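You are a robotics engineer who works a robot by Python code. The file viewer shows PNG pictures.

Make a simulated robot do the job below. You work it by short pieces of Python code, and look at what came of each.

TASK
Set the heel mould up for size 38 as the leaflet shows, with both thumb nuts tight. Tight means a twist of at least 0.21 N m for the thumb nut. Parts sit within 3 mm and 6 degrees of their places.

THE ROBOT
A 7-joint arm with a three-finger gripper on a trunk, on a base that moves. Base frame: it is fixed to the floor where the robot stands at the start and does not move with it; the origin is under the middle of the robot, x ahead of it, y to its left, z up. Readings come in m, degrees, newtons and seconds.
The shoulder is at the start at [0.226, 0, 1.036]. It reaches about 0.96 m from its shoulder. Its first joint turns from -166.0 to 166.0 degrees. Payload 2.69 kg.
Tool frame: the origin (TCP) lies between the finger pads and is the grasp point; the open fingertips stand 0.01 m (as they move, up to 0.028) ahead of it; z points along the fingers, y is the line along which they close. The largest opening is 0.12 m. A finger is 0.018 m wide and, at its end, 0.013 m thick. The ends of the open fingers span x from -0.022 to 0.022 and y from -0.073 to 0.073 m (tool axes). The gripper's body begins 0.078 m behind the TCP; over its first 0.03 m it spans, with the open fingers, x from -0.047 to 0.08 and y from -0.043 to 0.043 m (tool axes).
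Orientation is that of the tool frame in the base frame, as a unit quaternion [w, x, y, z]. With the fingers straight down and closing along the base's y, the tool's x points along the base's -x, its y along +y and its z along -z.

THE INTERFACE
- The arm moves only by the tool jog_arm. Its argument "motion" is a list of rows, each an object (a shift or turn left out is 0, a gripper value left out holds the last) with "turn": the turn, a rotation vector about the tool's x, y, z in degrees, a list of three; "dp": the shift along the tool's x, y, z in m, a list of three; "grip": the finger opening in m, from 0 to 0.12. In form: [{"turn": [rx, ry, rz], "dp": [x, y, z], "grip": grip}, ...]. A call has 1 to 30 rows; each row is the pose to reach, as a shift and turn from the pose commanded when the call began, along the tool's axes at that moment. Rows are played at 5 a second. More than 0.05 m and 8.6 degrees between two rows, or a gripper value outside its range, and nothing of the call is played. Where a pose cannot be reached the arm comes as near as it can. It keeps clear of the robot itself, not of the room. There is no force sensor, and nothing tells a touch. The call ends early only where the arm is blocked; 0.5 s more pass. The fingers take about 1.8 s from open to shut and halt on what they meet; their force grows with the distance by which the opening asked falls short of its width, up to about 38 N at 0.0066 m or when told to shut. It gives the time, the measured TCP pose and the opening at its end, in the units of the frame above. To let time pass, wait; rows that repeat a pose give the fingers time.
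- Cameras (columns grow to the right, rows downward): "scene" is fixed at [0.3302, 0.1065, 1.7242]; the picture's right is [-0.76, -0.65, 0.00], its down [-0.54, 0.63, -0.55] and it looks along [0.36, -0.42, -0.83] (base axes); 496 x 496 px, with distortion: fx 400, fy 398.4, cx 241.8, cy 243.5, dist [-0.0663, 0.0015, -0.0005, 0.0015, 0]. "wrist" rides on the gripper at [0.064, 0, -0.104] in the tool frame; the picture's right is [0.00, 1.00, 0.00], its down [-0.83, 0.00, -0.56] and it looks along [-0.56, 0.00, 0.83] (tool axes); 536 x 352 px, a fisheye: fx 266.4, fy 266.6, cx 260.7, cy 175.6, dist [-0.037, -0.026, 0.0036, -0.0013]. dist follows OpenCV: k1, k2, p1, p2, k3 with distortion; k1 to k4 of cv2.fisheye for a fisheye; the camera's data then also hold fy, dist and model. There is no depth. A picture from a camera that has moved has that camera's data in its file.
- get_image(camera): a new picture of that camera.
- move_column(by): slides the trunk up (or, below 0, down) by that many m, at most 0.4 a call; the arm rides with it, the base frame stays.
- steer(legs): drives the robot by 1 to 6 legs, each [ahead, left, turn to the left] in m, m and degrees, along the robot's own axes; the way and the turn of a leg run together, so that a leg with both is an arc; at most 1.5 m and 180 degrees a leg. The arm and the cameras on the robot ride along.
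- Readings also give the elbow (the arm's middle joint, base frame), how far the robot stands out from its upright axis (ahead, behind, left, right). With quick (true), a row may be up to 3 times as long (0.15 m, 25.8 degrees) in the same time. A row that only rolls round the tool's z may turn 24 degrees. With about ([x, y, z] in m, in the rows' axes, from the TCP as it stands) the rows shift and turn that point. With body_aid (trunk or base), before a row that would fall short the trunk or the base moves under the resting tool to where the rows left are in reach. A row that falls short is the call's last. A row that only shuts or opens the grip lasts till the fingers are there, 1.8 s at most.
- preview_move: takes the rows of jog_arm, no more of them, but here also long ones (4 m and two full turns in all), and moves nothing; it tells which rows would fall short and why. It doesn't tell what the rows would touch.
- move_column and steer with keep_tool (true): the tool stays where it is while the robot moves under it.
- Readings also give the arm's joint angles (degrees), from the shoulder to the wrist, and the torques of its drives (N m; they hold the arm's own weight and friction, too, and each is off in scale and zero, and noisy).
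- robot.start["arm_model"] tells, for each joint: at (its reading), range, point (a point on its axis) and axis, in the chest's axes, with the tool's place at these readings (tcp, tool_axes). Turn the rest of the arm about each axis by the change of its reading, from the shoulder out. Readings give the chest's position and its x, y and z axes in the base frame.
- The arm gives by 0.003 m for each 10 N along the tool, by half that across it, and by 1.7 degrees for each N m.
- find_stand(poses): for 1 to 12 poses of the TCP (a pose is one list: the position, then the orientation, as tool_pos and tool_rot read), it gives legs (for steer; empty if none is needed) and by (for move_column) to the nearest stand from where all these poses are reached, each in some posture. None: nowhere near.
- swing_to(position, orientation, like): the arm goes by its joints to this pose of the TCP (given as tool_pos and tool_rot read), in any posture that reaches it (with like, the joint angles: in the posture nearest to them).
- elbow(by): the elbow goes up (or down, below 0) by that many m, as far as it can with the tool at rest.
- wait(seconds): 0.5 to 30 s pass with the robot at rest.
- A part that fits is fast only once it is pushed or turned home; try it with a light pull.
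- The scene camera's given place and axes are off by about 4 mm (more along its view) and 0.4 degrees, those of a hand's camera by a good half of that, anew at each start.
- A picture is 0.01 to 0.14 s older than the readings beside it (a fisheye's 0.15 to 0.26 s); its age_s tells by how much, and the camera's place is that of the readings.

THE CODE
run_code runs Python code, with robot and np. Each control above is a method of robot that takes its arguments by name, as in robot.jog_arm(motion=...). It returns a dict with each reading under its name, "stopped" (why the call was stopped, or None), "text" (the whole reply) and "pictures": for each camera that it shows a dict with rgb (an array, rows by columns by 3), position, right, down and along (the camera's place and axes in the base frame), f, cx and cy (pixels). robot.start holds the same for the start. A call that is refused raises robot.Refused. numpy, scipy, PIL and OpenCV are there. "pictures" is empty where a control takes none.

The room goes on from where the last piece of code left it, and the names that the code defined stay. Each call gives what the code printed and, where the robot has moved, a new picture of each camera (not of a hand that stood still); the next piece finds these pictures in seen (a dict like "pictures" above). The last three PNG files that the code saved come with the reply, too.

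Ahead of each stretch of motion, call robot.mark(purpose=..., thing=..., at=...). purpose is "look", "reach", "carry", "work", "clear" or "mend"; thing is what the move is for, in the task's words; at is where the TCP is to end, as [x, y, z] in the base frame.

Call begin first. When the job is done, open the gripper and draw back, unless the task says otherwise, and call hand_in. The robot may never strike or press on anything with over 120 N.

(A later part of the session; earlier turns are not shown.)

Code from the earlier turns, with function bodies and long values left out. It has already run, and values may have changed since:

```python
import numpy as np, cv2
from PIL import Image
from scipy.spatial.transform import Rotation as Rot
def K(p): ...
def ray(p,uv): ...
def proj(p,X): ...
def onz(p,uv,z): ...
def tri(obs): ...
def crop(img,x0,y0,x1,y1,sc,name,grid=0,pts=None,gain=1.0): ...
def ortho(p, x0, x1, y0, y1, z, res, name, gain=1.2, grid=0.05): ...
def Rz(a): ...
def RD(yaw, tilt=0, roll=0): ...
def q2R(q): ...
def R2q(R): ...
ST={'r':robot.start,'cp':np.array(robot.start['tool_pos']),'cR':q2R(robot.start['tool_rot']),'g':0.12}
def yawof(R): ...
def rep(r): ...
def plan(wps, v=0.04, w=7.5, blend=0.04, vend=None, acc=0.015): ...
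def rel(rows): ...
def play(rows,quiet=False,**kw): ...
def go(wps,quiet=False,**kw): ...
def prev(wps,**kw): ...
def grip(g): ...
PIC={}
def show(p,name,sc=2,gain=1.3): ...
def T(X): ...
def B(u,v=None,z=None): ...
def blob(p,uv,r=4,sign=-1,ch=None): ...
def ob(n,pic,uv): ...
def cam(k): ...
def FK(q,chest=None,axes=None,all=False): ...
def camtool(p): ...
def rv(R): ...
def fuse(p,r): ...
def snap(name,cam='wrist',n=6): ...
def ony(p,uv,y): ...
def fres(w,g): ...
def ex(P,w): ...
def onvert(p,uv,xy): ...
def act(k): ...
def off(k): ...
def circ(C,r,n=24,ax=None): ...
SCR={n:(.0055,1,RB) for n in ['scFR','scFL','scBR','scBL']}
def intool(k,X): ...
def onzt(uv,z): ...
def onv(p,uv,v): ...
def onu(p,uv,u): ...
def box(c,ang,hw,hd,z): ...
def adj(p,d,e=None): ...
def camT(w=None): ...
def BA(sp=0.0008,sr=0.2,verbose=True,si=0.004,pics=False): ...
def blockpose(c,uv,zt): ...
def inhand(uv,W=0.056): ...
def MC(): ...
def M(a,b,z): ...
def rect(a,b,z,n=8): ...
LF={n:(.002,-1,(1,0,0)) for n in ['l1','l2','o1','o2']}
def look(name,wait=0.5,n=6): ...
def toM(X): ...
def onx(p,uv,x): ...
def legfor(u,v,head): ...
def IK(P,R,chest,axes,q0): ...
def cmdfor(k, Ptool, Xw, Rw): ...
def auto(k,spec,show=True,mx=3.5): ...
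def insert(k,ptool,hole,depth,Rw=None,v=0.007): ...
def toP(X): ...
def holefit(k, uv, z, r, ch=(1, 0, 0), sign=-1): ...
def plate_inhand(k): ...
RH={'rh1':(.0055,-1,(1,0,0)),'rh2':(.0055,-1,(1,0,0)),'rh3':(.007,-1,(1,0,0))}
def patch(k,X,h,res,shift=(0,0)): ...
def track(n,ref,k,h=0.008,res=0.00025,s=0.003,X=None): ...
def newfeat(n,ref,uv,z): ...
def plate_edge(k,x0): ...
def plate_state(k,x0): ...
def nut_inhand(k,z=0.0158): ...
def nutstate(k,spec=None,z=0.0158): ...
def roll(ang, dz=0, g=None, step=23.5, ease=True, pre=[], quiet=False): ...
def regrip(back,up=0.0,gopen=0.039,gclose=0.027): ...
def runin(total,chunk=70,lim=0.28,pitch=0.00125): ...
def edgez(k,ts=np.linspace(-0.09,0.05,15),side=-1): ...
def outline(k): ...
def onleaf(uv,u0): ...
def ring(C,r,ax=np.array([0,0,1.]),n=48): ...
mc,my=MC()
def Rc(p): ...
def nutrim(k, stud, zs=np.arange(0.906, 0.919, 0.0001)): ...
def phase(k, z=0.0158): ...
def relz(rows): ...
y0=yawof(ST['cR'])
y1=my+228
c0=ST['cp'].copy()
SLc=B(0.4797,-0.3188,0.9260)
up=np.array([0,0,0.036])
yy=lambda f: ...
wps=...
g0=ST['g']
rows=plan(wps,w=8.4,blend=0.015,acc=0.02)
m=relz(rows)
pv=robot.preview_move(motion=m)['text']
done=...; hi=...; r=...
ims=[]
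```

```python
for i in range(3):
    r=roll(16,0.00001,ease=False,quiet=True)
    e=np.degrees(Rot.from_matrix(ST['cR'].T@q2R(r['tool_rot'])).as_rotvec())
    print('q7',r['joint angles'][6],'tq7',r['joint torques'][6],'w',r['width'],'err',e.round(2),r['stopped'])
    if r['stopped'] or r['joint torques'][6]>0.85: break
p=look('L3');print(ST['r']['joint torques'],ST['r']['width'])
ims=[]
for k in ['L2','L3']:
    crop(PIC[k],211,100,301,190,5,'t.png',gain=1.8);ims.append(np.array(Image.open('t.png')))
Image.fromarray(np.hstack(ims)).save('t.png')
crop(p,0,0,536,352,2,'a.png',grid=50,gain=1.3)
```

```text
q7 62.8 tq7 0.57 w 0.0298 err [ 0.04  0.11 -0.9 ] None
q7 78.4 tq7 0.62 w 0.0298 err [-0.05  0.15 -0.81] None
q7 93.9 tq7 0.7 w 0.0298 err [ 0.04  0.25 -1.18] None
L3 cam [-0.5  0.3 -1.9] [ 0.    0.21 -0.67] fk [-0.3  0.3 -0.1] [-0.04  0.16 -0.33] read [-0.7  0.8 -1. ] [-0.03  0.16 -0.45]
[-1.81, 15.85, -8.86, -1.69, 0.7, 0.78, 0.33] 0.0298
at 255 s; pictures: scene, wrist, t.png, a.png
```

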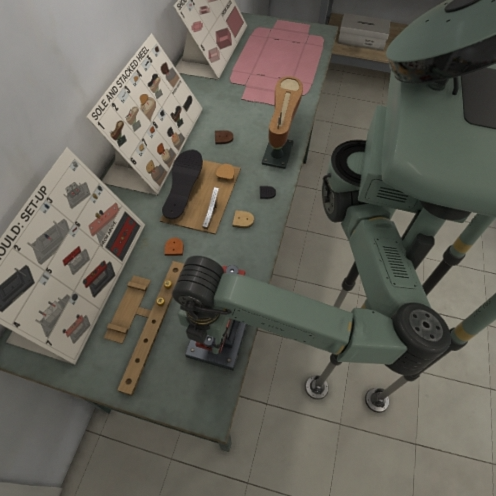

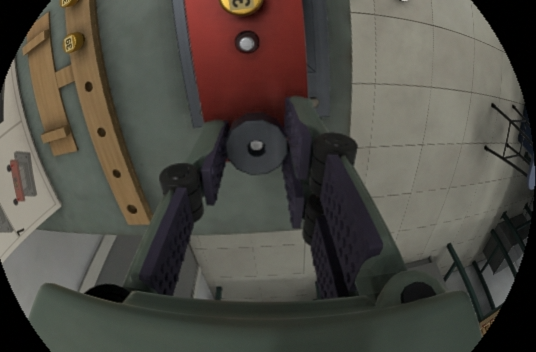

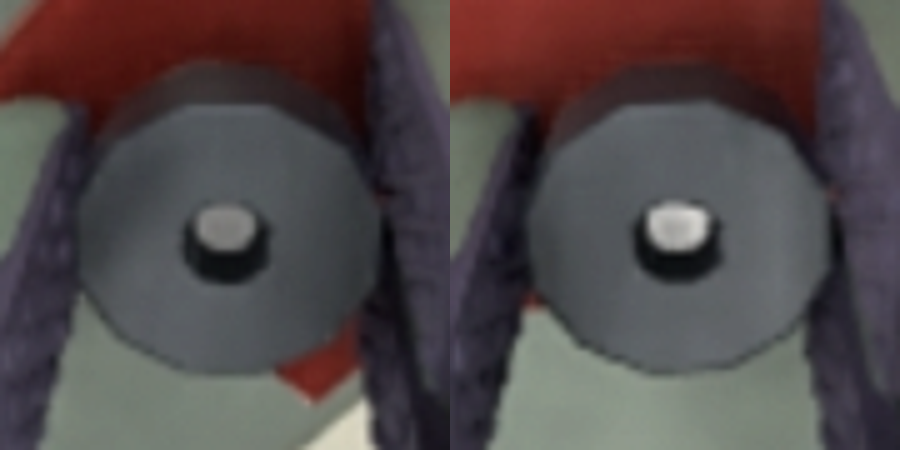

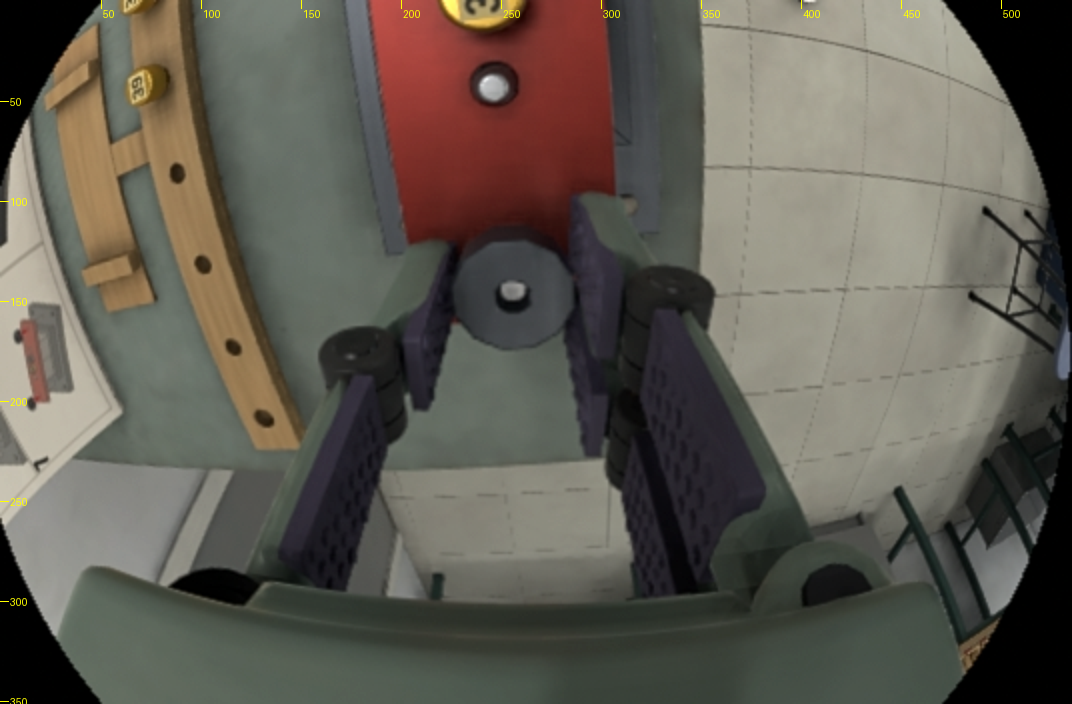

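```python
c0=ST['cp'].copy();R_=ST['cR'].copy();pe=B(0.44,-0.50,1.05)
robot.mark(purpose='clear',thing='heel mould',at=[float(x) for x in pe])
r=play([(c0,R_,0.042)],quiet=True);print(r['width'])
wps=[(c0+[0,0,0.06],R_,0.05,0.025),(pe,R_,0.11)]
pv=robot.preview_move(motion=rel(plan(wps,blend=0.025)))['text'];print(pv)
if 'every row' in pv and r['width']>0.038:
    r=go(wps,blend=0.025)
    p=look('F1');s=snap('S_F','scene')
    crop(p,0,0,536,352,2,'a.png',grid=50,gain=1.3)
    crop(s,170,250,270,380,7,'b.png',gain=1.4)
    crop(s,0,0,496,496,2,'c.png')
```

```text
0.0416
every row is in reach
t 258.0 pos [0.6137, -0.2572, 1.0501] yaw 109.22 z [-0.0109  0.0053 -0.9999] w 0.1098 stopped None
  meas-cmd mm [-0.5  0.4  0.1] rot [-0.49 -0.49 -0.29] q [-117.5, 109.8, 50.2, 131.2, 48.1, 103.9, 69.6] tq [-0.64, 11.05, -5.49, -5.08, 0.05, 0.31, 0.22] elbow [0.2693, -0.2767, 1.1818]
F1 cam [ 1.5  0.2 -0.9] [-0.37 -0.12 -0.63] fk [ 0.3  0.6 -0.8] [-0.49 -0.16 -0.24] read [-0.2  0.8 -0.1] [-0.55 -0.17 -0.29]
at 259 s; pictures: scene, wrist, a.png, b.png, c.png
```

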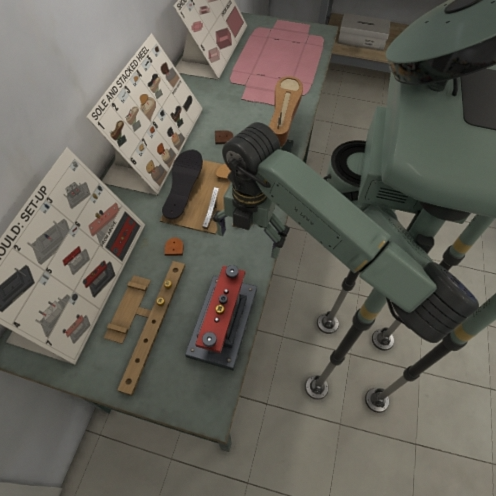

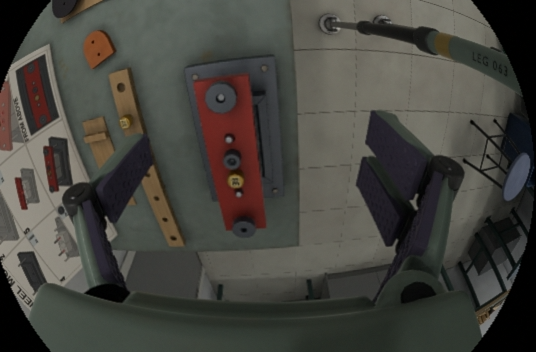

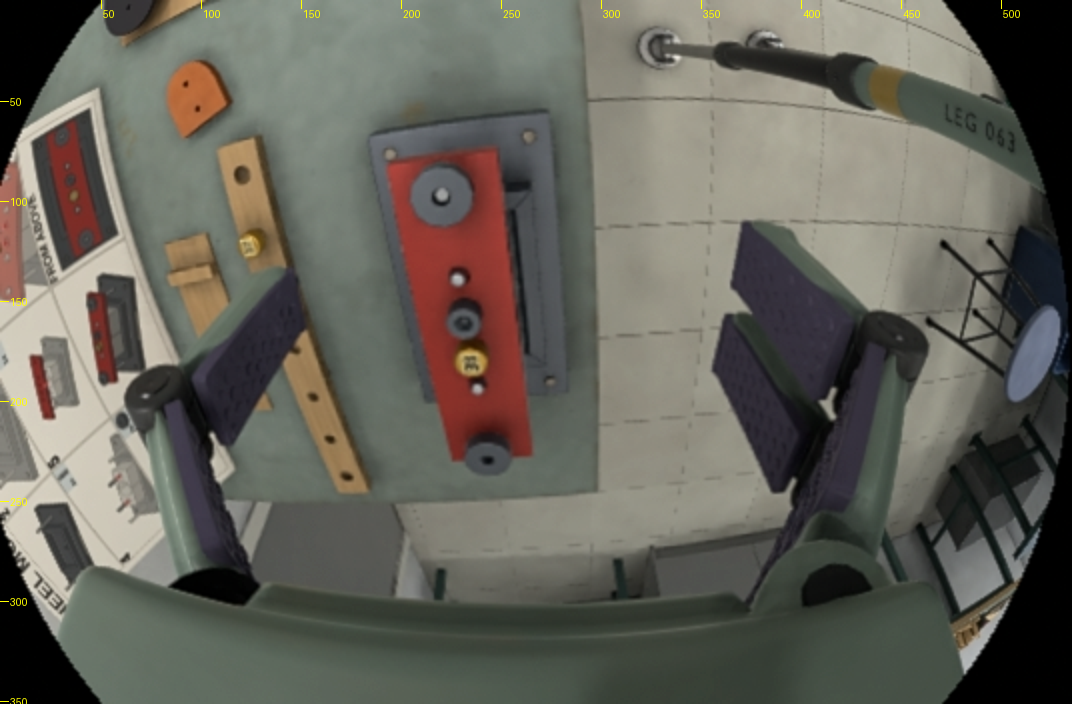

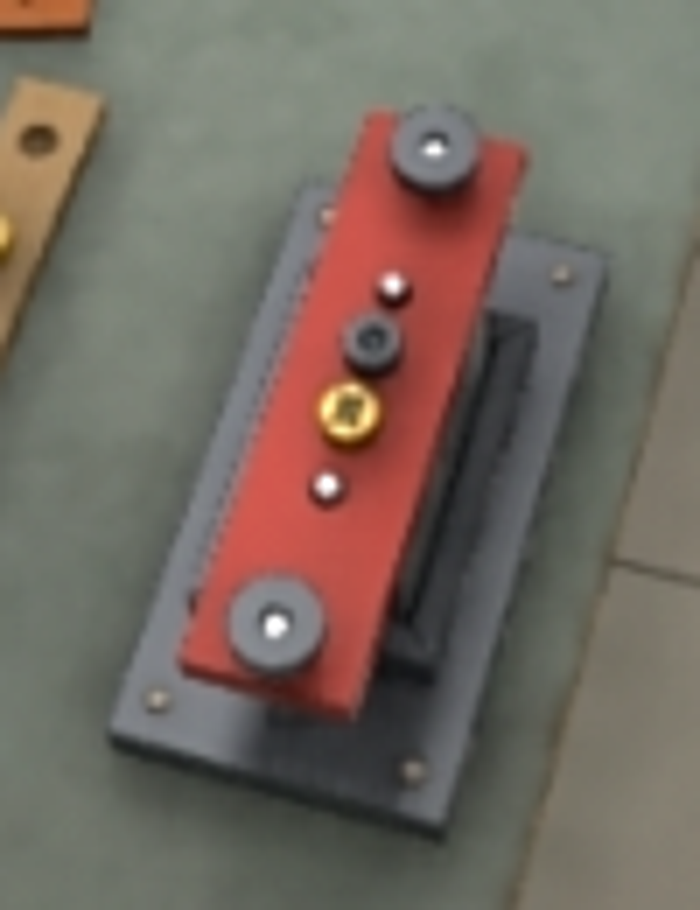

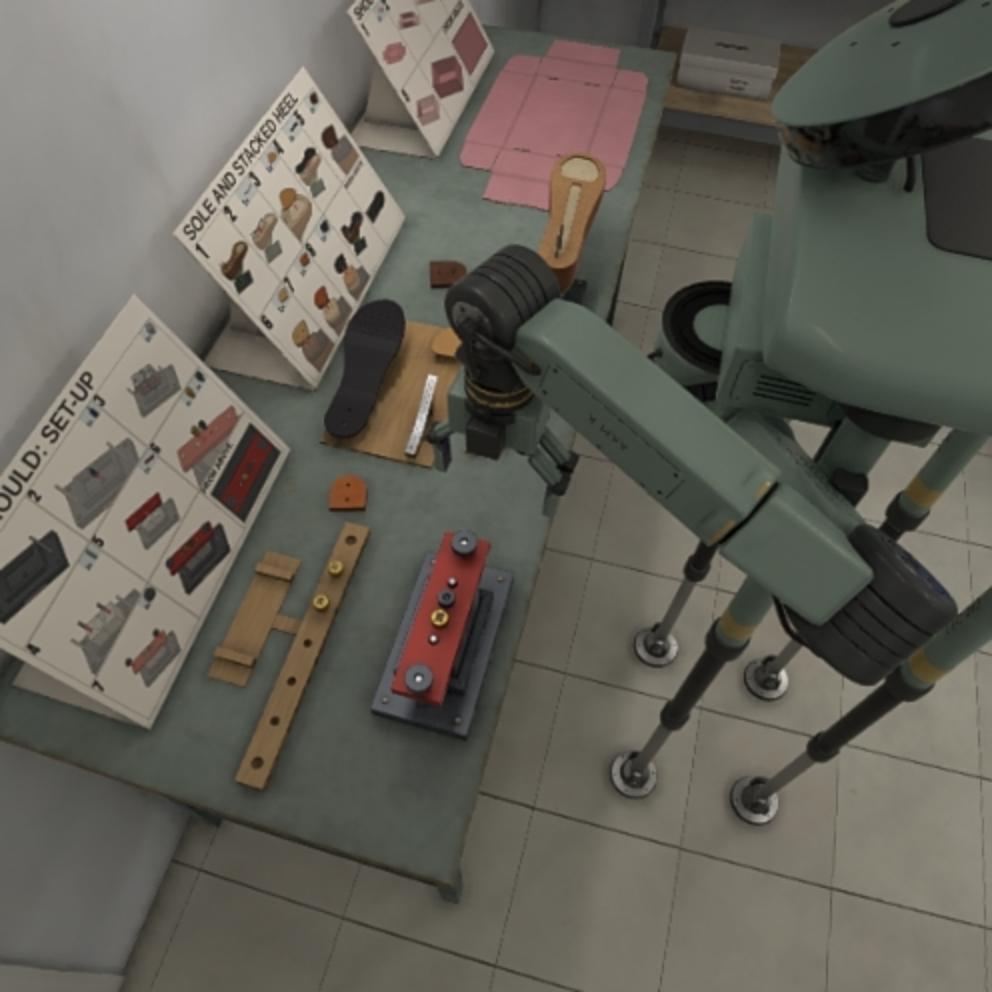

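```python
s0=robot.start['pictures']['scene']['rgb'];s1=PIC['S_F']['rgb']
a=np.hstack([s0[:420,:340],s1[:420,:340]]);Image.fromarray(a).resize((1360,840),Image.BICUBIC).save('a.png')
auto('F1',{'scFR':SCR['scFR'],'scFL':SCR['scFL'],'scBR':SCR['scBR'],**RH,'o1':LF['o1']},mx=2.5);BA(sp=0.0007,sr=0.12,verbose=False)
X=np.vstack([ring(M(0,0.086,0.9101),0.0152,n=24),ring(M(0,-0.086,0.9101),0.0152,n=24),[M(0,0.036,0.9005),M(0,-0.036,0.9005)],[M(sa*0.028,b,0.8941) for sa in (-1,1) for b in np.linspace(-0.1,0.1,9)]])
crop(PIC['F1'],175,60,295,245,5.5,'b.png',pts=proj(cam('F1'),X),gain=1.4)
print('plate edge',edgez('F1',np.linspace(-0.09,0.07,9),1))
crop(PIC['S_F'],170,250,270,380,7,'c.png',pts=proj(cam('S_F'),X),gain=1.4)
```

```text
F1 {'scFR': [-0.9, 0.6], 'scFL': [-1.1, -0.0], 'scBR': 'rej', 'rh1': [-0.4, -0.1], 'rh2': [-0.7, -0.2], 'rh3': [-0.5, -0.1], 'o1': [-0.2, 0.7]}
cost 3300.7 w [2.34 0.6  4.53] [-0.13  0.26 -0.22] [ 0.0015  0.0029  0.0004 -0.0012] s [2.51 1.48 1.07] [ 0.01  0.23 -0.09] [-0.0001 -0.0015 -0.0005  0.    ]
plate edge [28.63 28.64 28.27 28.46 28.44 28.4  28.52 28.24 28.27]
at 259 s; pictures: a.png, b.png, c.png
```

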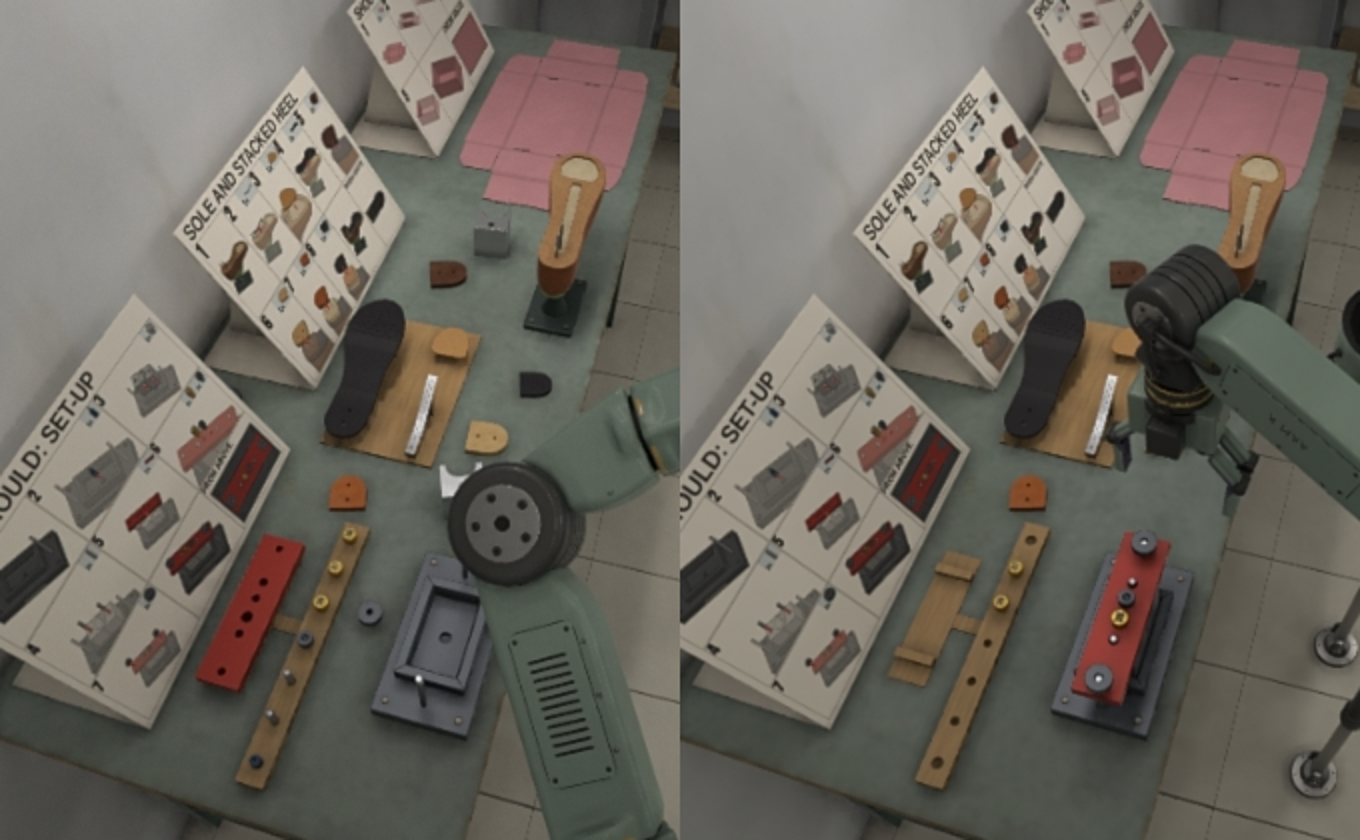

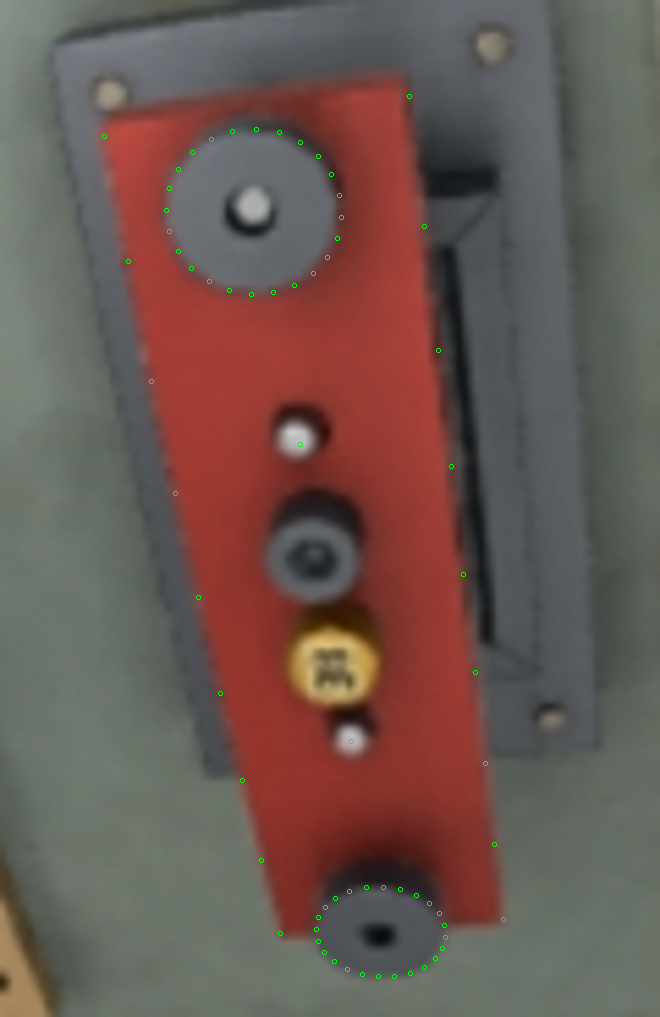

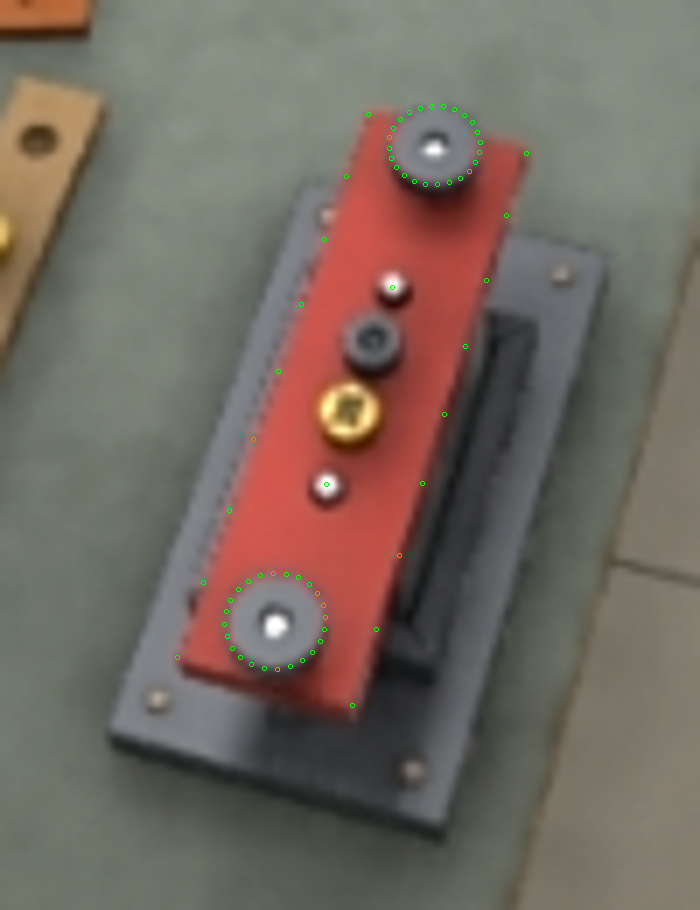

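Request:
hand_in()

```text
Handed in.
```

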